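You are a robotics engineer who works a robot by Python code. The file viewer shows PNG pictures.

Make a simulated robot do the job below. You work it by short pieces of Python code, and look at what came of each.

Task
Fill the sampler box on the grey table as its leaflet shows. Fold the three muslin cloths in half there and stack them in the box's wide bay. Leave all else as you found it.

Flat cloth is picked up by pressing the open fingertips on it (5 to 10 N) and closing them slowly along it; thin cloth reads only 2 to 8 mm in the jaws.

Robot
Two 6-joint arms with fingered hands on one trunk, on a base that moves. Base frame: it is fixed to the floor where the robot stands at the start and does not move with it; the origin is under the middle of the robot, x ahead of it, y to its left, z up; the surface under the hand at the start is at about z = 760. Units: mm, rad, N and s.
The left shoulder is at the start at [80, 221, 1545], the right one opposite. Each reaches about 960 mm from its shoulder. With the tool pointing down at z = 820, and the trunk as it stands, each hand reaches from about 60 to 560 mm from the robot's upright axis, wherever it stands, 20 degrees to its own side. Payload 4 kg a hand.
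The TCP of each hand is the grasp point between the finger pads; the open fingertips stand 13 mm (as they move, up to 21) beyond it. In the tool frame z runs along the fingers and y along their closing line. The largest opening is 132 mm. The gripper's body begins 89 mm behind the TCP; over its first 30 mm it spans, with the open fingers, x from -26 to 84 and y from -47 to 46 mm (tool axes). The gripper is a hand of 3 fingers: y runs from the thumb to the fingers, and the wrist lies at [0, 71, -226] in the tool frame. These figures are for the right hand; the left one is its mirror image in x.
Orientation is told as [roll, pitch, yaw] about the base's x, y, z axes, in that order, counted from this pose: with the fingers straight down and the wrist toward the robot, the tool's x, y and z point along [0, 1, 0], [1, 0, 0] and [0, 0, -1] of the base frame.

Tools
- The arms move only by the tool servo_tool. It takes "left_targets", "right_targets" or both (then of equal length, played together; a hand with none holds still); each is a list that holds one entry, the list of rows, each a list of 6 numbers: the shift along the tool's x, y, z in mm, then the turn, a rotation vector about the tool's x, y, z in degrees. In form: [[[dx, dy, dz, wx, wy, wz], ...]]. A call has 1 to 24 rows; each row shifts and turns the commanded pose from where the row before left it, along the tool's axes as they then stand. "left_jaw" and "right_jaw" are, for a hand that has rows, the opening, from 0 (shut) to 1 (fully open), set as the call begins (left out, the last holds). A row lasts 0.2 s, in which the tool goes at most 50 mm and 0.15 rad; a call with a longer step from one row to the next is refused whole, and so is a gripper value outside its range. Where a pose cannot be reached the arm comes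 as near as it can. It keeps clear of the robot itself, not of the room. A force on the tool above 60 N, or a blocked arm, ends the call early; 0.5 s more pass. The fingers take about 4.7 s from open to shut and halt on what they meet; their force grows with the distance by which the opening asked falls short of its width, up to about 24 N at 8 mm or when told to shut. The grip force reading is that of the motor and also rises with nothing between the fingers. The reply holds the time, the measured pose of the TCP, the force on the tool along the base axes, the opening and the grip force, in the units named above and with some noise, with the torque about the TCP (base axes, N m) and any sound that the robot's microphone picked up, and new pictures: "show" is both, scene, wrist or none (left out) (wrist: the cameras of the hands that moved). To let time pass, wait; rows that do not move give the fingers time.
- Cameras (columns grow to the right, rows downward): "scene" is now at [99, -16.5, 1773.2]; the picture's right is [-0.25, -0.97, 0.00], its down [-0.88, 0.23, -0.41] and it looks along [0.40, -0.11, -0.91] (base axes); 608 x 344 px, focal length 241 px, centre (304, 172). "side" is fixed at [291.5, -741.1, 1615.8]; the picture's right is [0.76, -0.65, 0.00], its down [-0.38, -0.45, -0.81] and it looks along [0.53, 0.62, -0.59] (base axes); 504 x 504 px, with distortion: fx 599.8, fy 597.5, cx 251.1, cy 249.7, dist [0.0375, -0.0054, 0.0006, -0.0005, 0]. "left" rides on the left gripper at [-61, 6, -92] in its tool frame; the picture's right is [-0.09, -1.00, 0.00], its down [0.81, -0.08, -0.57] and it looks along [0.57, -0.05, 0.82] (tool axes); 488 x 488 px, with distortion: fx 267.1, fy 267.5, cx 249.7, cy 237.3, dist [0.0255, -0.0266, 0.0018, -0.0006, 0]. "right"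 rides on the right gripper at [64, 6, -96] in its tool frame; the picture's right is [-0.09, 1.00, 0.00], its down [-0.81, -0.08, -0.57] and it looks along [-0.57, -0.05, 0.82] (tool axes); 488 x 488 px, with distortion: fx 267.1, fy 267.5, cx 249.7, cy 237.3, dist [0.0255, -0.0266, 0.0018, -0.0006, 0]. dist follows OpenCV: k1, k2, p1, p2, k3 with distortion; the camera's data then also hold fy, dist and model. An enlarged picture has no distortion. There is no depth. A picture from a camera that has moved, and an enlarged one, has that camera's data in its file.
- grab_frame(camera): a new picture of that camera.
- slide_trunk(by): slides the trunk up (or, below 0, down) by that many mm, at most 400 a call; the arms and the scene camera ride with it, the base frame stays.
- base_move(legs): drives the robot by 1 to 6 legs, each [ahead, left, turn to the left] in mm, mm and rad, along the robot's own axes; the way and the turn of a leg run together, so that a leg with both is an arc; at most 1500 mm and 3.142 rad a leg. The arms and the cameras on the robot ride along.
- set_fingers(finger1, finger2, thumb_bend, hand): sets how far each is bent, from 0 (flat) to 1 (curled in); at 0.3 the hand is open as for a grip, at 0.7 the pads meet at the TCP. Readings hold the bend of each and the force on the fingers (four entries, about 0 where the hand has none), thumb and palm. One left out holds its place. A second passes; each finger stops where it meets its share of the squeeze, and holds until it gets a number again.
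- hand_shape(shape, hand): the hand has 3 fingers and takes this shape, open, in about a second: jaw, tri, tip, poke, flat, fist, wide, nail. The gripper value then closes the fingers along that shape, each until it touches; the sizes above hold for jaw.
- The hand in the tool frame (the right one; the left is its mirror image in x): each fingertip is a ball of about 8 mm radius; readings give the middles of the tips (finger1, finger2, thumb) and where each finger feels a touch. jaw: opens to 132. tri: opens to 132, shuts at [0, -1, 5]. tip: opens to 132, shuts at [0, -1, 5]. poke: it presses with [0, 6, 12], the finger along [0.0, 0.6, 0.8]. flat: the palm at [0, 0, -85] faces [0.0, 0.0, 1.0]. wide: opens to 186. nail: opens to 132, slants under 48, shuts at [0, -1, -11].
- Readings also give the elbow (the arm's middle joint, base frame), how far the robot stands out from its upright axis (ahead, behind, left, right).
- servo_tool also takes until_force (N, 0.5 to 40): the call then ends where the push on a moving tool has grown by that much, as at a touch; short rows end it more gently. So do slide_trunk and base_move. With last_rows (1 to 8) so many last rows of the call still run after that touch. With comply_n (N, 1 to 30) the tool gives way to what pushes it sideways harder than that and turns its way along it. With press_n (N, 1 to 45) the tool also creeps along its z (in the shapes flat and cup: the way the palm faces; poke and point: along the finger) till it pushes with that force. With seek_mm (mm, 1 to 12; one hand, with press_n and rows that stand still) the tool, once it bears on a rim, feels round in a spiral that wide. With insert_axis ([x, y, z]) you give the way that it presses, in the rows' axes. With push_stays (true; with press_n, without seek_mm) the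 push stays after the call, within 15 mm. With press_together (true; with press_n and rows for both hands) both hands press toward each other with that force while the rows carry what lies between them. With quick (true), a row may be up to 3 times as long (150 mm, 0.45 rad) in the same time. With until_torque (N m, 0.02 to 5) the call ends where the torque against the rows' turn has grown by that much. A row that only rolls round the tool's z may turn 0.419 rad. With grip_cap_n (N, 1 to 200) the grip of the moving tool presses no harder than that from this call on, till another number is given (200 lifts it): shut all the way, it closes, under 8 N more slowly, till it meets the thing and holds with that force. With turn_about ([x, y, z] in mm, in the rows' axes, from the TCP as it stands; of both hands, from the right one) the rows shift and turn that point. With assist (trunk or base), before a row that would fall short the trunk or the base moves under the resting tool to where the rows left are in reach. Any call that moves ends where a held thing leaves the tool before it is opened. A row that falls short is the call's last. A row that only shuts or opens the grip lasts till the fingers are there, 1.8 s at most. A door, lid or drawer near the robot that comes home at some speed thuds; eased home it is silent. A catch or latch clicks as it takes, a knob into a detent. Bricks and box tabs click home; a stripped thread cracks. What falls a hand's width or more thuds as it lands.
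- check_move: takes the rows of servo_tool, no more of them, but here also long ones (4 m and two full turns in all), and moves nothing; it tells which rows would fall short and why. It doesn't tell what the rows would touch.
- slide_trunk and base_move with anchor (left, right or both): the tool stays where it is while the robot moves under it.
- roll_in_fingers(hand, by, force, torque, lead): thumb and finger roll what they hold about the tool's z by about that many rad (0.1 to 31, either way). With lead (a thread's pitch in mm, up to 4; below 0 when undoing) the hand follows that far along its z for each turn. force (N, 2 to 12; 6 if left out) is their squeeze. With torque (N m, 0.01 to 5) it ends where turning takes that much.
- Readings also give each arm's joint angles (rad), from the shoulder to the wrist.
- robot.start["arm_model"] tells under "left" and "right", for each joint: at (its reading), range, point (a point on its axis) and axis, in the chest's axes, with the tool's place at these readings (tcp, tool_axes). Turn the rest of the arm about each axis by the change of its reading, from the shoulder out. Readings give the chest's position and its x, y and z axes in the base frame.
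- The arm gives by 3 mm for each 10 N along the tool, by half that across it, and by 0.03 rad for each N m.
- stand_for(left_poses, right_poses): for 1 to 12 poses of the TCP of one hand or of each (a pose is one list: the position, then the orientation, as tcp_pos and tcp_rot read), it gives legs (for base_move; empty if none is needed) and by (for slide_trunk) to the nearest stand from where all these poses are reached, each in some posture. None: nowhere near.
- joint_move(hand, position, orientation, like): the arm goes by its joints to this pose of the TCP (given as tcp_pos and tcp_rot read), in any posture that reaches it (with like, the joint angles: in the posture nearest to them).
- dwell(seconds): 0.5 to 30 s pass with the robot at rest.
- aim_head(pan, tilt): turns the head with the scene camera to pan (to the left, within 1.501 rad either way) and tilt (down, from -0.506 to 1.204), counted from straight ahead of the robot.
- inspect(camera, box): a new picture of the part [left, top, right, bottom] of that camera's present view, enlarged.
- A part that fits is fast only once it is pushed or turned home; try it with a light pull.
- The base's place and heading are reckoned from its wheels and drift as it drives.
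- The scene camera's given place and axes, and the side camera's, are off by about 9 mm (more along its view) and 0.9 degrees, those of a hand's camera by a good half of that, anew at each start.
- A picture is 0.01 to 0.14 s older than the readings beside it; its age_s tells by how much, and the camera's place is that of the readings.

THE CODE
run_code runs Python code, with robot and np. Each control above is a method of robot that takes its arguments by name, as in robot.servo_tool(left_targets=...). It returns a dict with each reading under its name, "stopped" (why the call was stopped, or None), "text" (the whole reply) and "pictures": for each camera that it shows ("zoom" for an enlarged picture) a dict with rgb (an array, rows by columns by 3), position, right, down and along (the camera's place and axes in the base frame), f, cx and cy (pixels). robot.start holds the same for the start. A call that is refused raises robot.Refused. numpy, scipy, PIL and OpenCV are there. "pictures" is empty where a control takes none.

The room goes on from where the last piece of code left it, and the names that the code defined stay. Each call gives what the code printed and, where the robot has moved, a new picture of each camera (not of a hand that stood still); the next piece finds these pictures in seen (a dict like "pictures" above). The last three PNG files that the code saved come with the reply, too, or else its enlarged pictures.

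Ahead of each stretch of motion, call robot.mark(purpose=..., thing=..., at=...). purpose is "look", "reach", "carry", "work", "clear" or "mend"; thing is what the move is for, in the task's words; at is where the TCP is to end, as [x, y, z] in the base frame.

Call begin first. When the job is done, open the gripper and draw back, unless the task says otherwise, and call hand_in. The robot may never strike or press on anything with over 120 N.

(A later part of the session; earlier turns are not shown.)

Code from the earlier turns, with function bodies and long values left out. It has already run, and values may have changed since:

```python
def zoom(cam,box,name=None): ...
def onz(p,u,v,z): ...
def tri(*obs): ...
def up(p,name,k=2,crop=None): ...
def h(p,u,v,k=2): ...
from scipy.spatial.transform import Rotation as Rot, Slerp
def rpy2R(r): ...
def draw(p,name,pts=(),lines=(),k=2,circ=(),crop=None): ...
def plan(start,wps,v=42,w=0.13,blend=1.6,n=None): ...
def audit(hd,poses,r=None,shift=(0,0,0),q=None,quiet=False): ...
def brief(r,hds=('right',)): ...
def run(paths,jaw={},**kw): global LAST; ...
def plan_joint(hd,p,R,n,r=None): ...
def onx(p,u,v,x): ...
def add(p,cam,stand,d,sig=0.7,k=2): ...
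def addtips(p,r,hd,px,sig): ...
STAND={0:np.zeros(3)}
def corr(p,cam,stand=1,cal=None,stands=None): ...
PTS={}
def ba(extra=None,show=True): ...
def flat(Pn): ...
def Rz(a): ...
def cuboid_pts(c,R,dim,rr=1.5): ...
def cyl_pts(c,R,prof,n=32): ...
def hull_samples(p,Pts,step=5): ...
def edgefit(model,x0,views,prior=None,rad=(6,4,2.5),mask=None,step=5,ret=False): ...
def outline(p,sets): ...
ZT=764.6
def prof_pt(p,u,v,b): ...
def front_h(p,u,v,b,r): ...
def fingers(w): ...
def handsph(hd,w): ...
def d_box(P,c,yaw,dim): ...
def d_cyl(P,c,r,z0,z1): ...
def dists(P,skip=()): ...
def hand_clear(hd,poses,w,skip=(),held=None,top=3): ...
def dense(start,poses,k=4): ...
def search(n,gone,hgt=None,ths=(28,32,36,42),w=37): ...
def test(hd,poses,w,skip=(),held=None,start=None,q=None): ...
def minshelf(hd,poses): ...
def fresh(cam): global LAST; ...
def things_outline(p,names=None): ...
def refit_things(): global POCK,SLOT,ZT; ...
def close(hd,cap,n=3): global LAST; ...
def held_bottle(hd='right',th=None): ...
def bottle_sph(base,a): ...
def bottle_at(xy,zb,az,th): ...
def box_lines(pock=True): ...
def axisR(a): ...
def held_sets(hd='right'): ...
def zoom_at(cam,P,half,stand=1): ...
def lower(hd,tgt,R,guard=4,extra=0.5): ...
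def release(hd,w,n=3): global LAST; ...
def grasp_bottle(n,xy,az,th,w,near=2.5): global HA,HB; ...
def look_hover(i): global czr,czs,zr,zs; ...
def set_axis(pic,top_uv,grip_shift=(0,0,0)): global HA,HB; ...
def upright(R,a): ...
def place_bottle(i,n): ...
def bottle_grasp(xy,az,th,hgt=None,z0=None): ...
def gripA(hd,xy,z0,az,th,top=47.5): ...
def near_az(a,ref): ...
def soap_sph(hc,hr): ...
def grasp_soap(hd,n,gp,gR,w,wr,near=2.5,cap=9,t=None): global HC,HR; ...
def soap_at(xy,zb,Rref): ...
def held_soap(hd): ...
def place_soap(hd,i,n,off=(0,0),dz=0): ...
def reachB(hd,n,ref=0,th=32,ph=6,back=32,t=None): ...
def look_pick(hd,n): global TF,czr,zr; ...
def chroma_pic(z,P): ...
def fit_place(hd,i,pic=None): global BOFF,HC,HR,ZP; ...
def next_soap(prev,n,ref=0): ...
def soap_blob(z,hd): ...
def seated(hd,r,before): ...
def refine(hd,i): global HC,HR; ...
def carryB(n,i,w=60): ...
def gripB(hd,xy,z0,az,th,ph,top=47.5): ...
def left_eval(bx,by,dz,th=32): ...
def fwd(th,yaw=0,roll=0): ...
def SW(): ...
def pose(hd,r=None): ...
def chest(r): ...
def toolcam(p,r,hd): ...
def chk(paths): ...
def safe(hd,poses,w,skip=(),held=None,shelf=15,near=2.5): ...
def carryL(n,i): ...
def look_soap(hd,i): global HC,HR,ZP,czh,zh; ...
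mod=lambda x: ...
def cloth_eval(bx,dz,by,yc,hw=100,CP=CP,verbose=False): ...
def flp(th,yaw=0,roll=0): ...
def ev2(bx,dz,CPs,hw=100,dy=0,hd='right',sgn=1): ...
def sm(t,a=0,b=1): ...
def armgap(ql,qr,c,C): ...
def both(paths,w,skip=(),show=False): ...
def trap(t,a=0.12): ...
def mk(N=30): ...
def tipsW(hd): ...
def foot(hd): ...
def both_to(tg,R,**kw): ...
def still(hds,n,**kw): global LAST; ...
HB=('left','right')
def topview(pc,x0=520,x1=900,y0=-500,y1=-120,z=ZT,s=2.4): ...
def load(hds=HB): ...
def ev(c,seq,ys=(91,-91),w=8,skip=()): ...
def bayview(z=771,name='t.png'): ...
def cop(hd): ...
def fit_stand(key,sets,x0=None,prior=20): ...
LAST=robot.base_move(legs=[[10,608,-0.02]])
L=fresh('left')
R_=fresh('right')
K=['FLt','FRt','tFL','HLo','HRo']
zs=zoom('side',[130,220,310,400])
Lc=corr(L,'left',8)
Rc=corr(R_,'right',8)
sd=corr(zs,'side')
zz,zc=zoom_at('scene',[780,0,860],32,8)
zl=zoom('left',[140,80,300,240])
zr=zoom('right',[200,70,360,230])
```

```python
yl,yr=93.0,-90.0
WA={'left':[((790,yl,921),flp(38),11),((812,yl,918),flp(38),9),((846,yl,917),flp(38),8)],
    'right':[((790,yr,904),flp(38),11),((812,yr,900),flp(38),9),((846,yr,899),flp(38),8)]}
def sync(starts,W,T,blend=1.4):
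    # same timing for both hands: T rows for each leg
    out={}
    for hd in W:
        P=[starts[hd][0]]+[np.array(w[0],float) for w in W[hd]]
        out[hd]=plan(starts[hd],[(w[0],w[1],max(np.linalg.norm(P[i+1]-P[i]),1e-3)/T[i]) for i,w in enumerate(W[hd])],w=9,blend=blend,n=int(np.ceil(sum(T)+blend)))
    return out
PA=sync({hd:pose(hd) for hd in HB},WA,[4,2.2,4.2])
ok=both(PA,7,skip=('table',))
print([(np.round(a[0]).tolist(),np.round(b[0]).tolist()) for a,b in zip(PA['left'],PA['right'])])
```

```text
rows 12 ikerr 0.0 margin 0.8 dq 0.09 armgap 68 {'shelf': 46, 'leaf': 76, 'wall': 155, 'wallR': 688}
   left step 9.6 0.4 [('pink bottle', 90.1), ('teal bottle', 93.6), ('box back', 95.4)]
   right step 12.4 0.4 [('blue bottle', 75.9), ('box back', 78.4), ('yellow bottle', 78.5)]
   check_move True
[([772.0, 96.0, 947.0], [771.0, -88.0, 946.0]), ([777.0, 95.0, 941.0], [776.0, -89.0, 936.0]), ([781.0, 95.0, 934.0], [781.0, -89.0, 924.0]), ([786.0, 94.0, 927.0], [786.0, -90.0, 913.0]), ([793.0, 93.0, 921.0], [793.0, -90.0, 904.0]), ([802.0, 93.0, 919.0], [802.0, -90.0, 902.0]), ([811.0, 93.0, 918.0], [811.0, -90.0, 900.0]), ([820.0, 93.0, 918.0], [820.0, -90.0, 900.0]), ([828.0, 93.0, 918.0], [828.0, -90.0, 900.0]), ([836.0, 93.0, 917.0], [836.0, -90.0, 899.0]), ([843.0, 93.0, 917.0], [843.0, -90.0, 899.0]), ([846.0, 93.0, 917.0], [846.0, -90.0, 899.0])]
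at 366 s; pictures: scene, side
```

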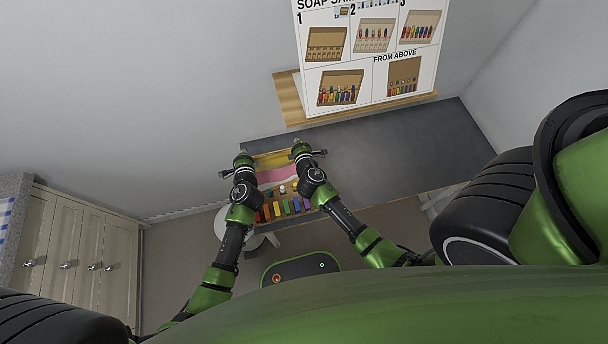

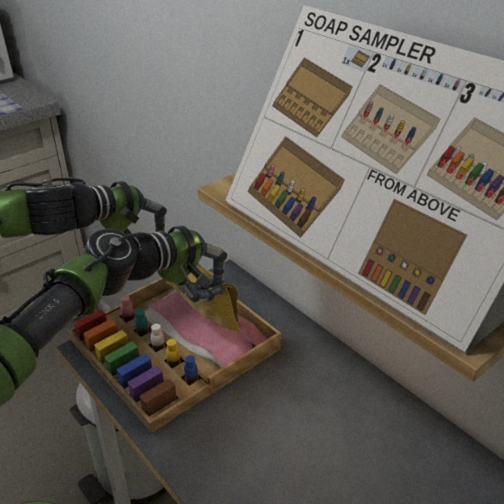

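```python
robot.mark(purpose='carry',thing='yellow muslin cloth',at=[746,-90,805])
run(PA)
L=fresh('left'); R_=fresh('right'); Lc=corr(L,'left',8); Rc=corr(R_,'right',8)
up(L,'b.png'); up(R_,'c.png'); zs=zoom('side',[150,240,300,390]); sd=corr(zs,'side'); up(zs,'a.png')
```

```text
t 369.2 stopped None chest [228.0, 15.3, 1511.6]
left [828.6, 120.8, 917.1] [0.002, 0.665, -3.105] F [-1.1, -0.7, -1.2] w 6.3 g 13.3 ff [0.1, 0.0, 0.0, 0.0, 0.1, 0.0] tips [[-11.3, 7.9, 2.2], [12.1, 7.3, 3.9], [0.1, -5.7, 1.8]]
right [834.6, -62.4, 898.6] [0.005, 0.66, -3.108] F [1.3, -0.2, 1.5] w 6.1 g 13.1 ff [0.0, 0.0, 0.0, 0.1, 0.0, 0.0] tips [[11.3, 7.2, 2.8], [-12.0, 6.5, 3.6], [0.7, -4.5, 0.6]]
  err left [-0.1  1.8  0.1] [-0.1 -0.1  0.2]
  err right [-0.1  1.5 -0.4] [-0.2  0.2 -0.1]
at 370 s; pictures: scene, right, left, side, b.png, c.png, a.png
```

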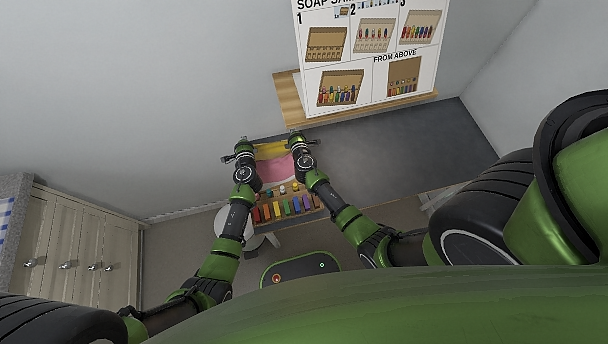

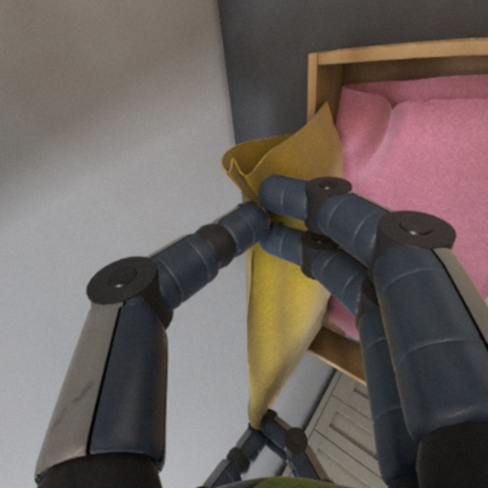

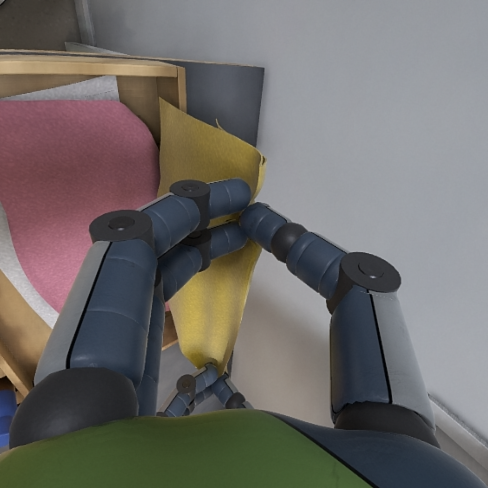

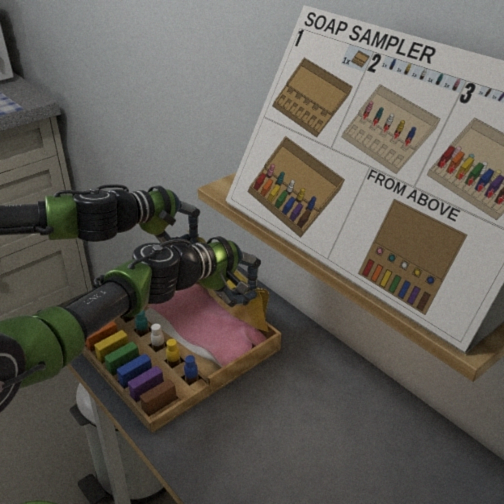

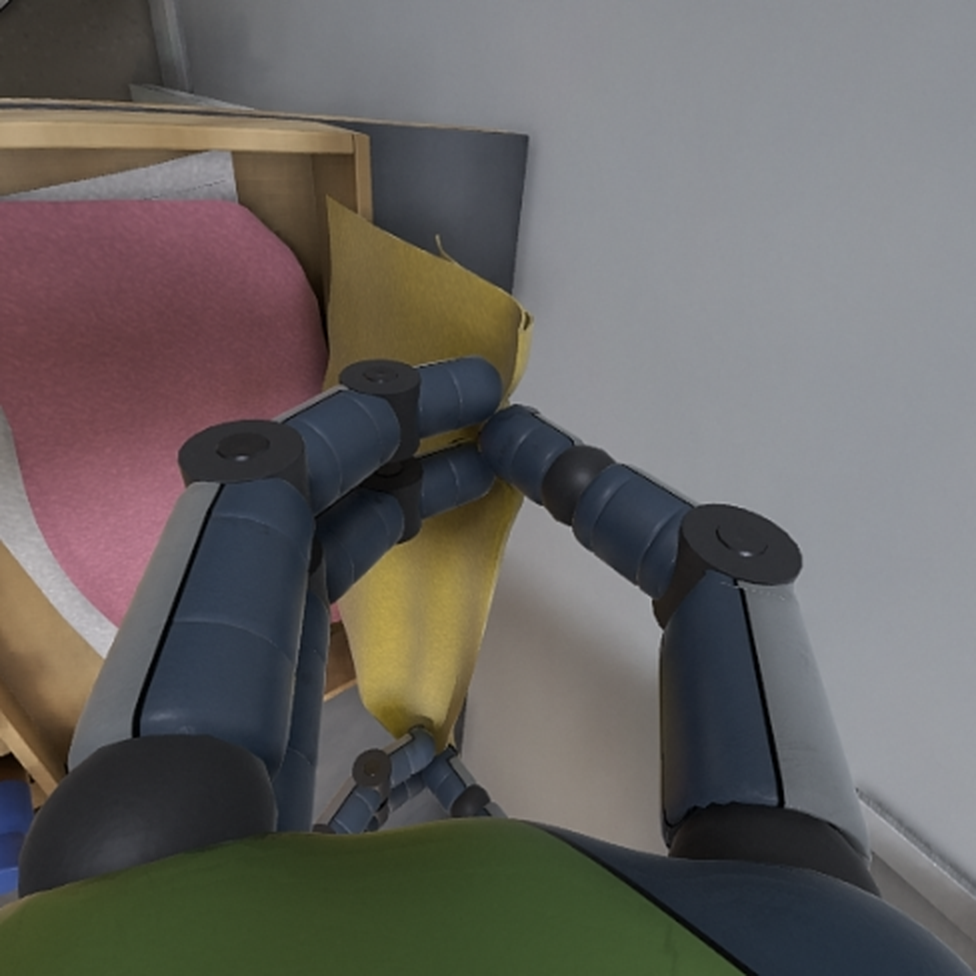

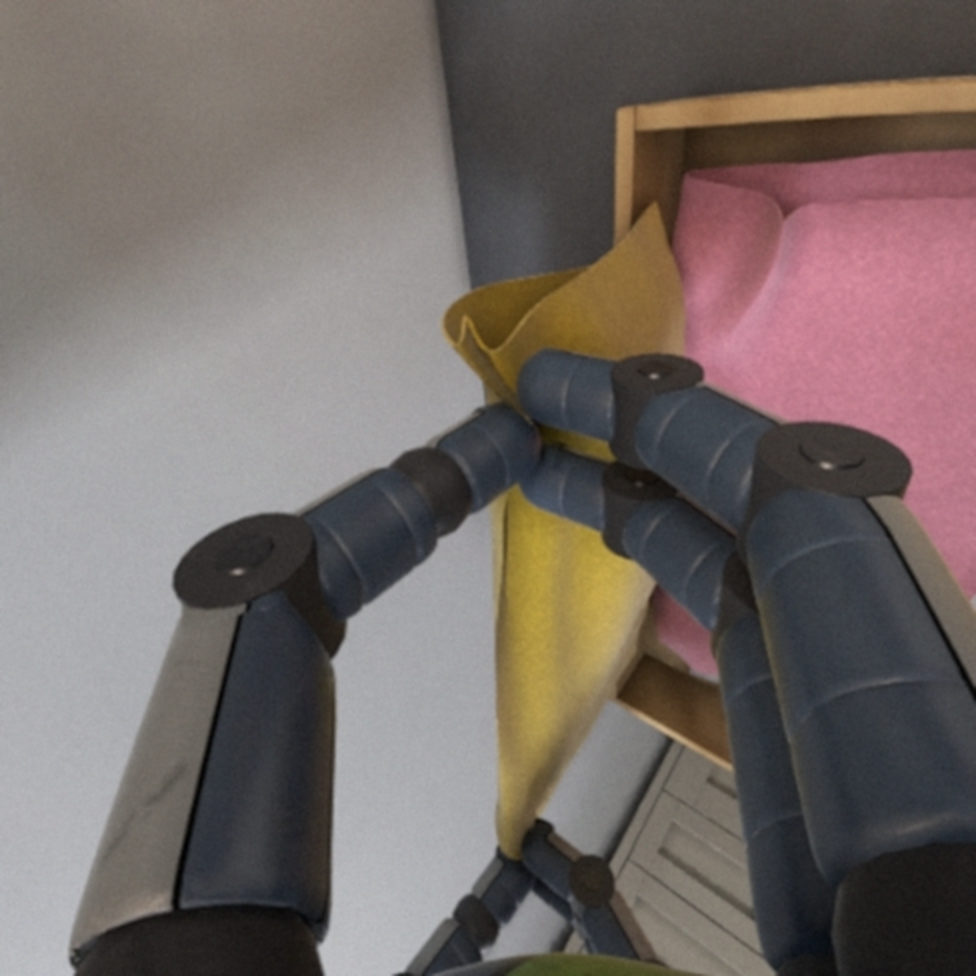

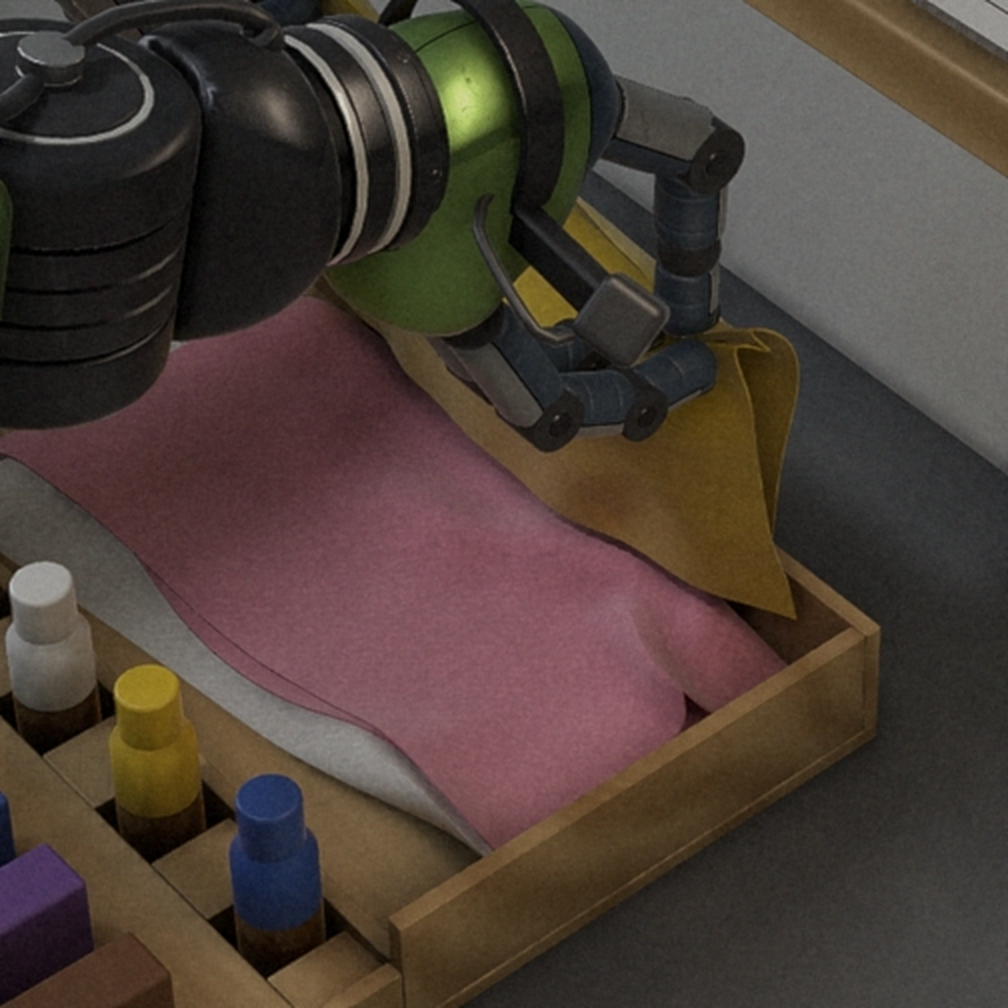

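```python
def cam_at(pc,hd,p,R):
    p0,R0=pose(hd); Q=R@R0.T
    return dict(pc,position=p+Q@(pc['position']-p0),right=Q@pc['right'],down=Q@pc['down'],along=Q@pc['along'])
Z7=Rz(STAND[7][2]/1000); t7=np.r_[STAND[7][:2],0]
for hd,pc,pos,rot,pts in [('left',Lc,[697.9,-554.7,791.3],[0.005,-0.012,3.117],[(8,123),(417,149),(316,386)]),('right',Rc,[690.0,-740.5,792.3],[-0.002,-0.01,3.117],[(468,97),(76,154),(189,399)])]:
    p=Z7@np.array(pos)+t7; c_=cam_at(pc,hd,p,Z7@rpy2R(rot)); print(hd,p,[np.round(onz(c_,u,v,ZT+1),1).tolist() for u,v in pts])
for z in (790,800,810,820,830,840): print(z,onz(*h(Lc,327,196),z),onz(*h(Lc,438,236),z))
print(tri(h(Rc,656,203),h(sd,795,619)))
zl=zoom('left',[140,70,290,220]); up(zl,'b.png')
zz,zc=zoom_at('scene',[850,0,840],30,8); up(zz,'a.png')
```

```text
left [ 692.9 -571.3  791.3] [[571.9, -540.1, 762.2], [777.0, -543.6, 762.2], [770.8, -788.0, 762.2]]
right [ 679.8 -756.8  792.3] [[584.5, -788.6, 762.2], [764.5, -789.8, 762.2], [777.6, -543.4, 762.2]]
790 [861.1 124.8 790. ] [909.6 109.1 790. ]
800 [857.  126.5 800. ] [903.1 111.5 800. ]
810 [852.8 128.2 810. ] [896.6 114.  810. ]
820 [848.6 130.  820. ] [890.2 116.5 820. ]
830 [844.4 131.7 830. ] [883.7 118.9 830. ]
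840 [840.2 133.4 840. ] [877.2 121.4 840. ]
(array([ 866.2, -118.4,  792.5]), [0.7, 0.7])
at 370 s; pictures: b.png, a.png
```

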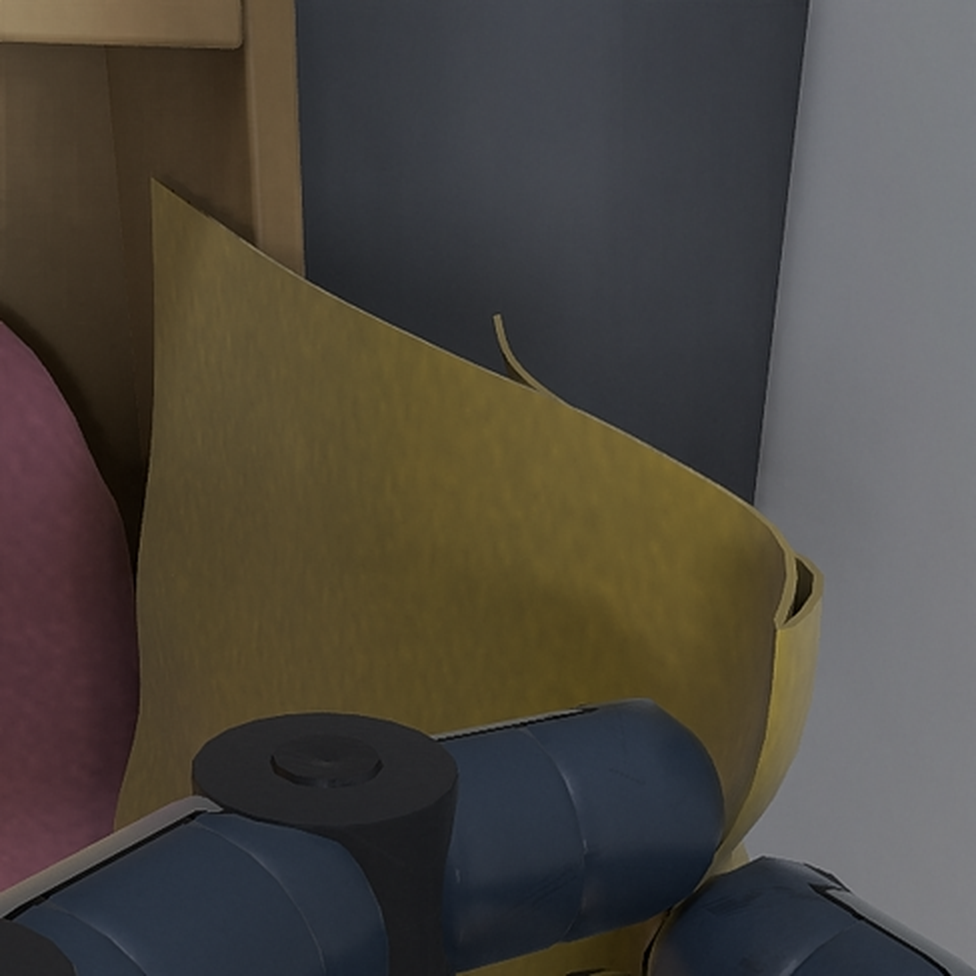

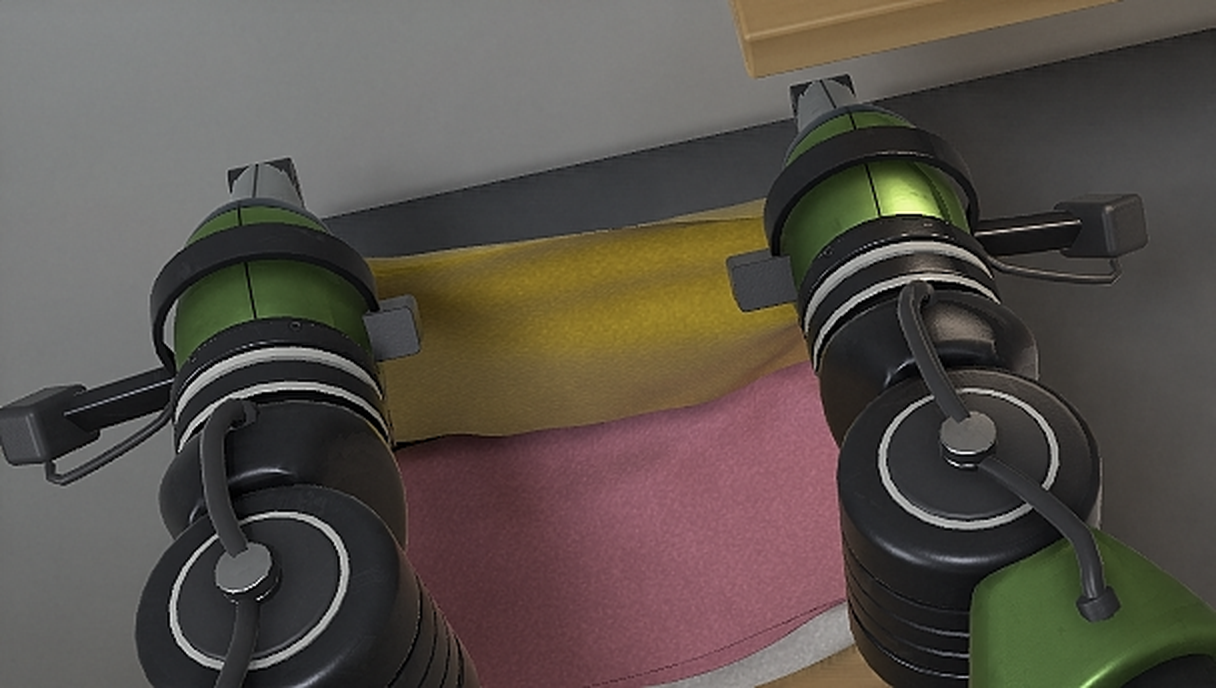

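```python
yl,yr=93.5,-90.0
WB={'left':[((846,yl,903),flp(36)),((825,yl,880),flp(28)),((800,yl,853),flp(16)),((777,yl,824),flp(2))],
    'right':[((846,yr,886),flp(36)),((828,yr,870),flp(28)),((803,yr,847),flp(16)),((778,yr,821),flp(2))]}
PB=sync({hd:pose(hd) for hd in HB},WB,[1.8,3,3.4,3.6])
ok=both(PB,7,skip=('table',))
WB2={hd:WB[hd]+[((758,y,800),flp(-10))] for hd,y in(('left',yl),('right',yr))}
PB2=sync({hd:pose(hd) for hd in HB},WB2,[1.8,3,3.4,3.6,3])
ok=both(PB2,24,skip=('table',))
```

```text
rows 14 ikerr 0.0 margin 0.34 dq 0.15 armgap 67 {'shelf': 32, 'leaf': 60, 'wall': 153, 'wallR': 721}
   left step 10.2 3.7 [('box L', 29.2), ('pink bottle', 37.3), ('teal bottle', 43.2)]
   right step 9.4 3.7 [('box R', 31.3), ('blue bottle', 36.7), ('yellow bottle', 41.5)]
   check_move True
rows 17 ikerr 0.0 margin 0.24 dq 0.15 armgap 67 {'shelf': 24, 'leaf': 56, 'wall': 153, 'wallR': 721}
   left step 10.3 3.8 [('pink bottle', 18.5), ('box low', 25.1), ('box L', 26.1)]
   right step 9.5 3.8 [('blue bottle', 18.1), ('yellow bottle', 24.5), ('box low', 25.1)]
   check_move True
at 370 s; pictures: scene, side
```

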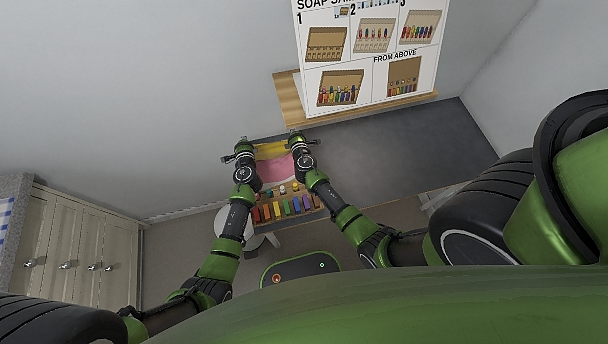

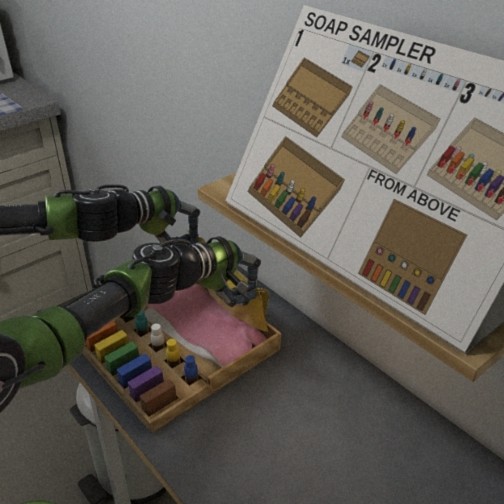

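```python
run(PB)
L=fresh('left'); R_=fresh('right'); Lc=corr(L,'left',8); Rc=corr(R_,'right',8)
up(L,'b.png'); up(R_,'c.png'); zs=zoom('side',[150,240,300,390]); sd=corr(zs,'side'); up(zs,'a.png')
```

```text
t 373.6 stopped None chest [228.2, 15.2, 1511.6]
left [759.7, 117.2, 823.7] [0.0, 0.033, -3.11] F [-0.5, 0.1, 0.1] w 6.3 g 13.5 ff [0.1, 0.0, 0.0, 0.0, 0.0, 0.0] tips [[-11.3, 7.9, 2.2], [11.6, 6.0, 3.4], [0.1, -5.7, 1.8]]
right [767.0, -66.1, 821.4] [-0.002, 0.037, -3.108] F [0.6, 0.1, 0.4] w 5.9 g 12.9 ff [0.0, 0.0, 0.0, 0.1, 0.1, 0.1] tips [[12.1, 7.3, 3.1], [-12.0, 6.5, 3.6], [0.7, -4.5, 0.6]]
  err left [-0.1 -0.  -0.3] [ 0.   0.1 -0. ]
  err right [0.2 0.  0.4] [ 0.1 -0.1  0.1]
at 374 s; pictures: scene, right, left, side, b.png, c.png, a.png
```

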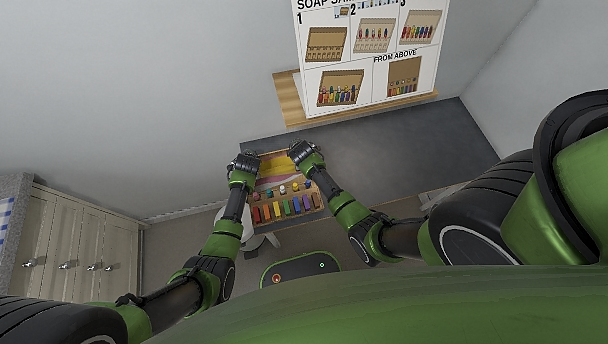

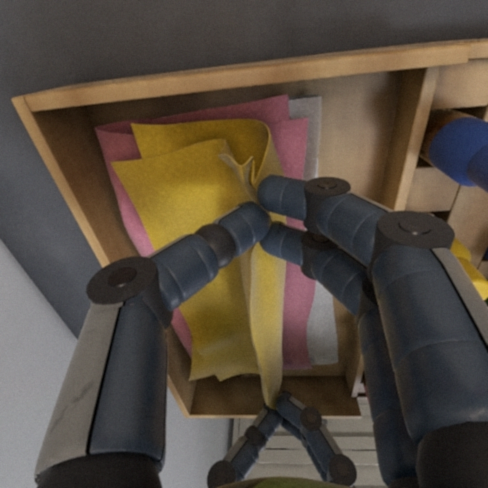

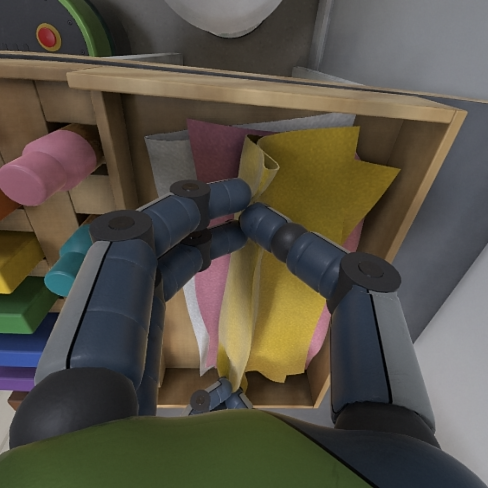

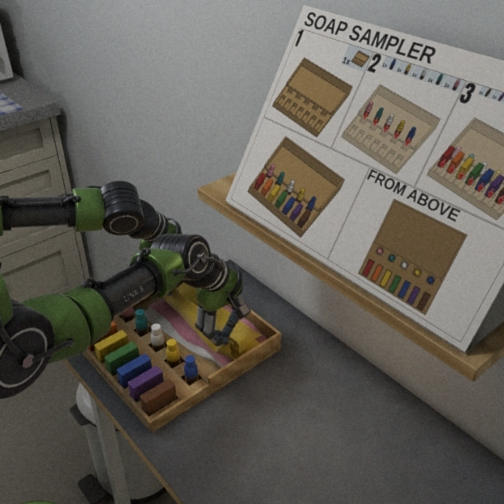

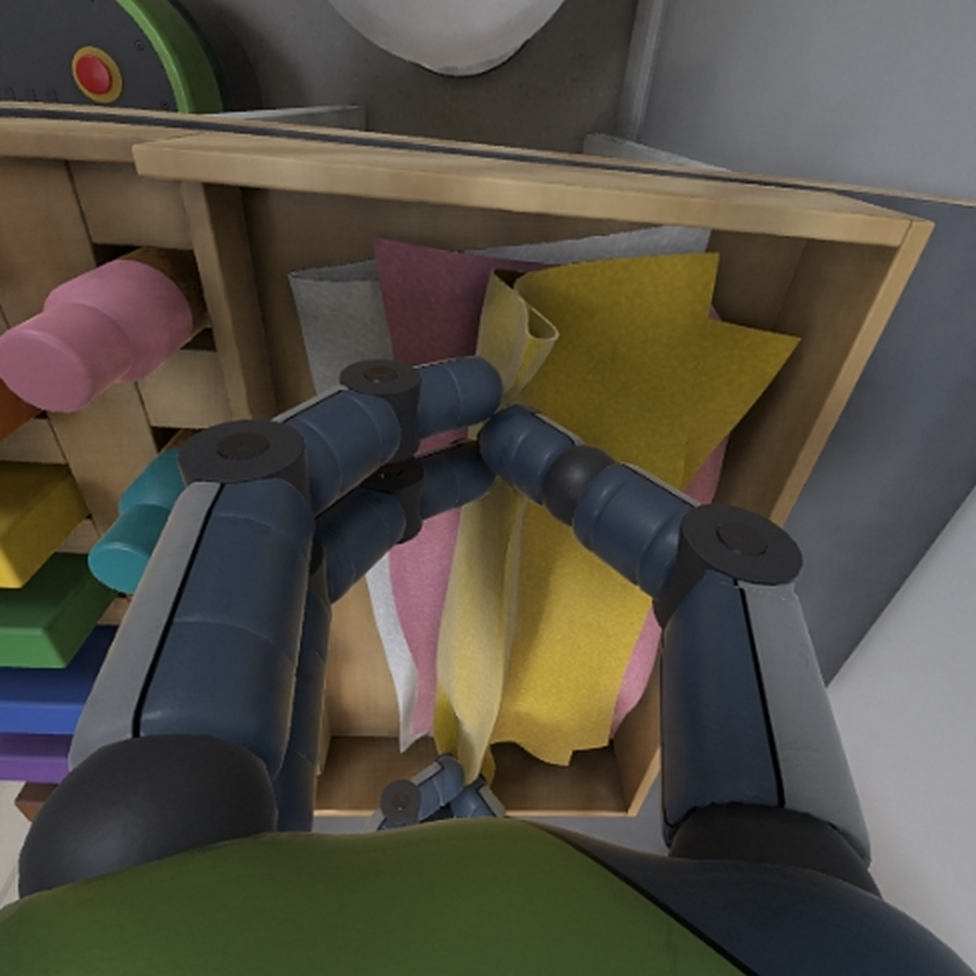

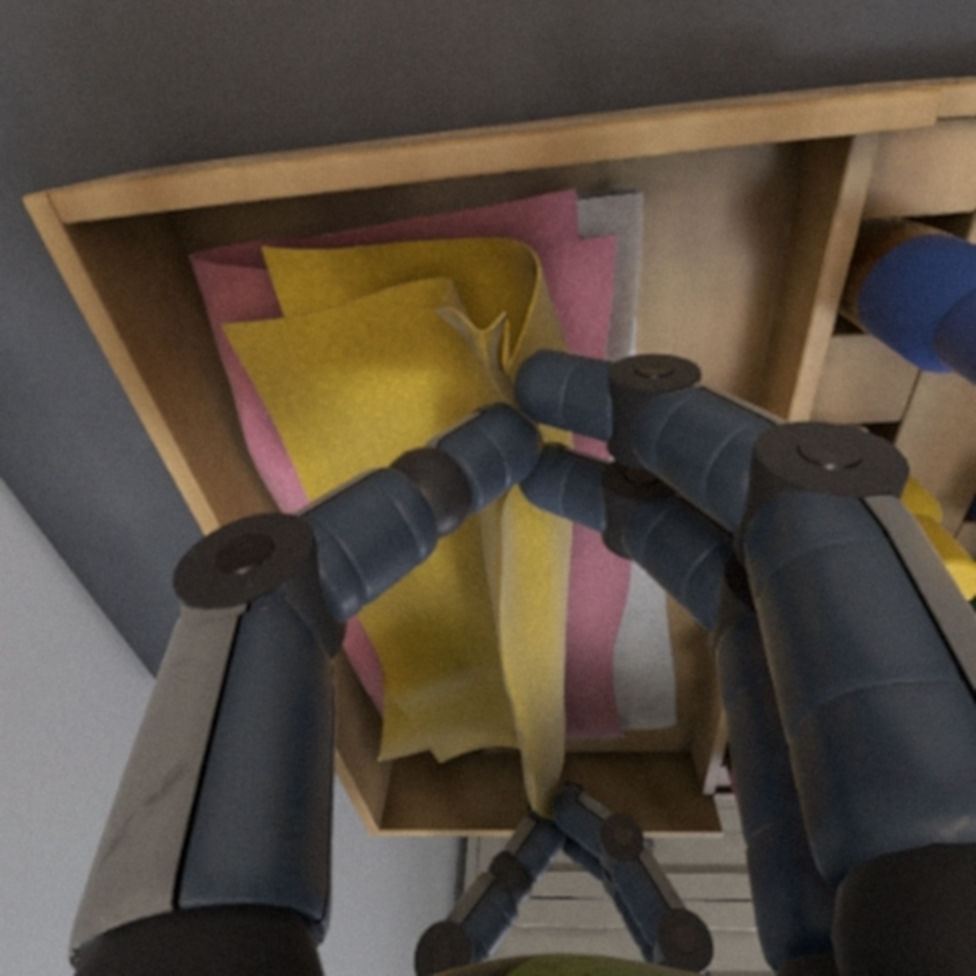

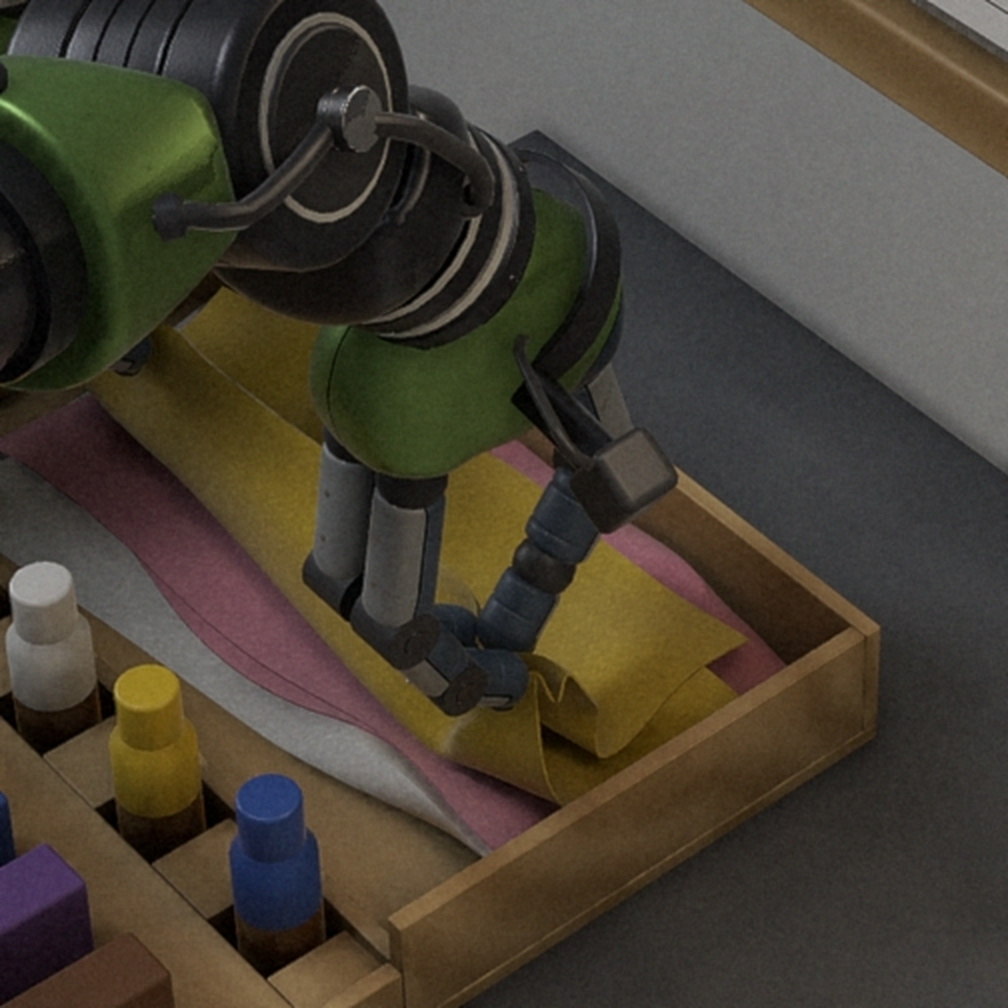

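```python
print('left A',tri(h(Lc,718,253),h(Rc,440,761)))
print('left B',tri(h(Lc,801,338),h(Rc,380,760)))
print('right top',tri(h(Rc,222,325),h(sd,746,643)),tri(h(Rc,222,325),h(Lc,608,747)),tri(h(Rc,222,325),h(Lc,570,765)))
print('right bottom',[onz(*h(Rc,262,246),z).round(1) for z in (776,782,788)])
zl=zoom('left',[230,100,420,290]); up(zl,'b.png')
zr=zoom('right',[170,320,290,440]); up(zr,'c.png')
zz,zc=zoom_at('scene',[810,0,790],26,8); up(zz,'a.png')
```

```text
left A (array([837.1, 129.4, 776.7]), [1.5, 1.5])
left B (array([864.1, 110.5, 786. ]), [0.5, 0.5])
right top (array([ 855.5, -110.1,  784.8]), [2.0, 2.0]) (array([ 854. , -111.5,  788.9]), [1.1, 1.1]) (array([ 839.2, -115.5,  800. ]), [7.9, 7.9])
right bottom [array([ 844.5, -126.8,  776. ]), array([ 841.5, -127.8,  782. ]), array([ 838.6, -128.9,  788. ])]
at 374 s; pictures: b.png, c.png, a.png
```

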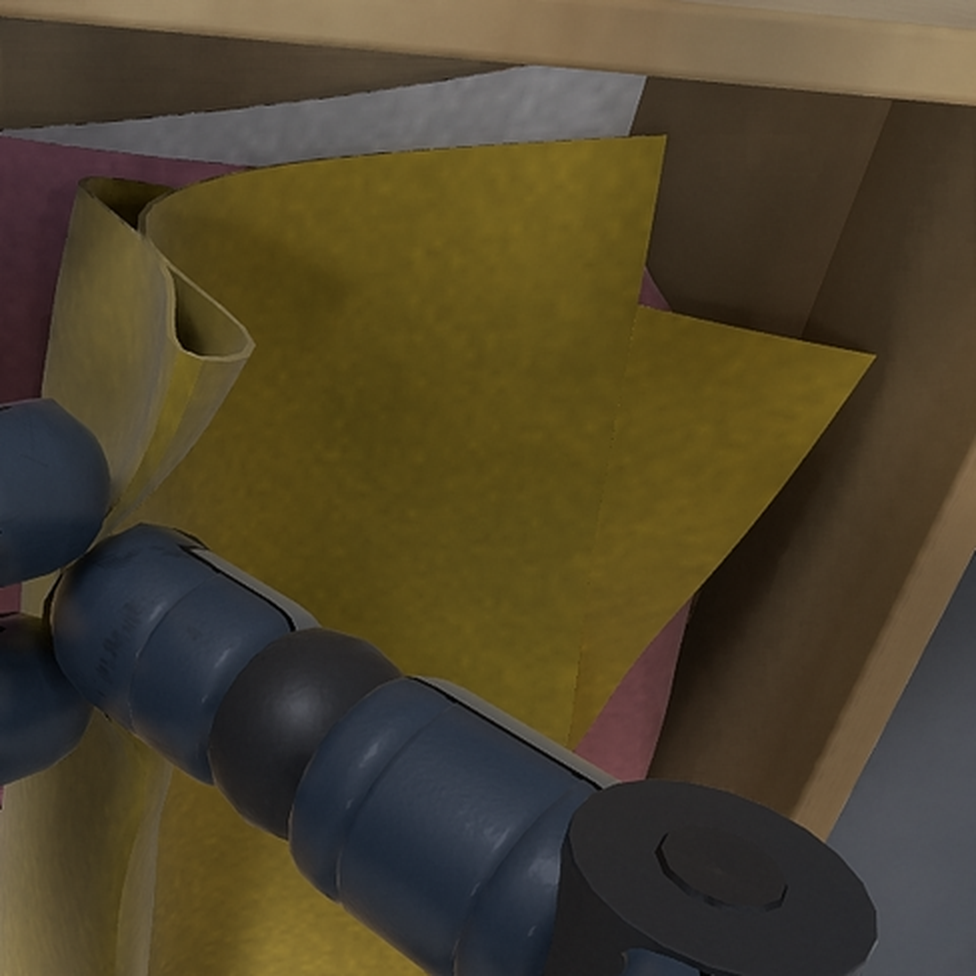

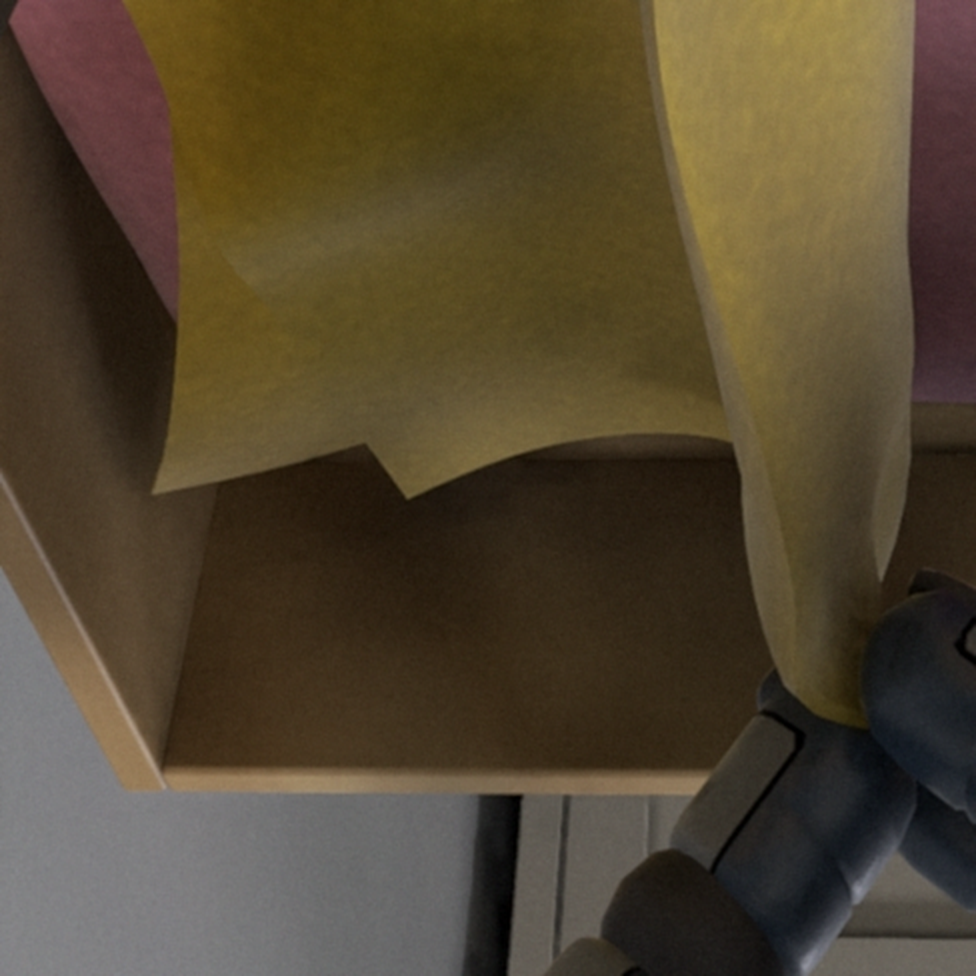

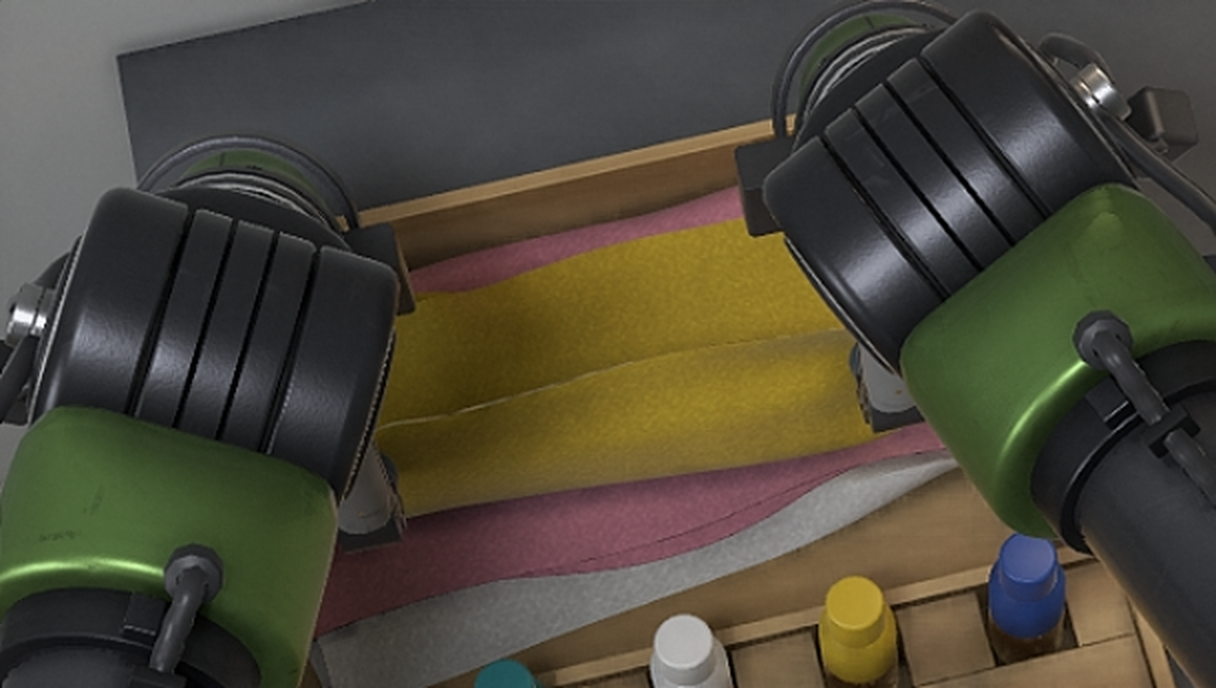

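```python
WC={'left':[((776,92.5,810),flp(6)),((774,91.5,796),flp(8))],
    'right':[((767,-90.5,810),flp(-3)),((756,-91,800),flp(-8))]}
PC=sync({hd:pose(hd) for hd in HB},WC,[2.5,2.5])
if both(PC,24,skip=('table',)):
    run(PC)
    L=fresh('left'); R_=fresh('right'); Lc=corr(L,'left',8); Rc=corr(R_,'right',8)
    up(L,'b.png'); up(R_,'c.png'); zs=zoom('side',[150,240,300,390]); sd=corr(zs,'side'); up(zs,'a.png')
```

```text
rows 7 ikerr 0.0 margin 0.26 dq 0.04 armgap 68 {'shelf': 29, 'leaf': 60, 'wall': 158, 'wallR': 733}
   left step 5.2 1.5 [('pink bottle', 16.7), ('teal bottle', 23.8), ('box low', 25.7)]
   right step 5.8 1.9 [('blue bottle', 14.6), ('yellow bottle', 22.6), ('box low', 22.8)]
   check_move True
t 375.6 stopped None chest [228.0, 15.2, 1511.6]
left [757.2, 115.1, 795.9] [-0.002, 0.14, -3.11] F [-0.3, 0.1, 0.0] w 6.3 g 13.1 ff [0.1, 0.1, 0.0, 0.0, 0.0, 0.0] tips [[-11.3, 7.9, 2.2], [11.6, 6.0, 3.4], [0.1, -5.7, 1.8]]
right [744.7, -67.8, 800.2] [-0.002, -0.138, -3.108] F [0.7, 0.0, -0.5] w 5.9 g 12.7 ff [0.1, 0.0, 0.1, 0.0, 0.1, 0.0] tips [[12.1, 7.3, 3.1], [-12.0, 6.5, 3.6], [0.7, -4.5, 0.6]]
  err left [ 0.3 -0.  -0.1] [ 0.1 -0.  -0. ]
  err right [-0.1  0.1  0.2] [ 0.1 -0.1  0.1]
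at 376 s; pictures: scene, right, left, side, b.png, c.png, a.png
```

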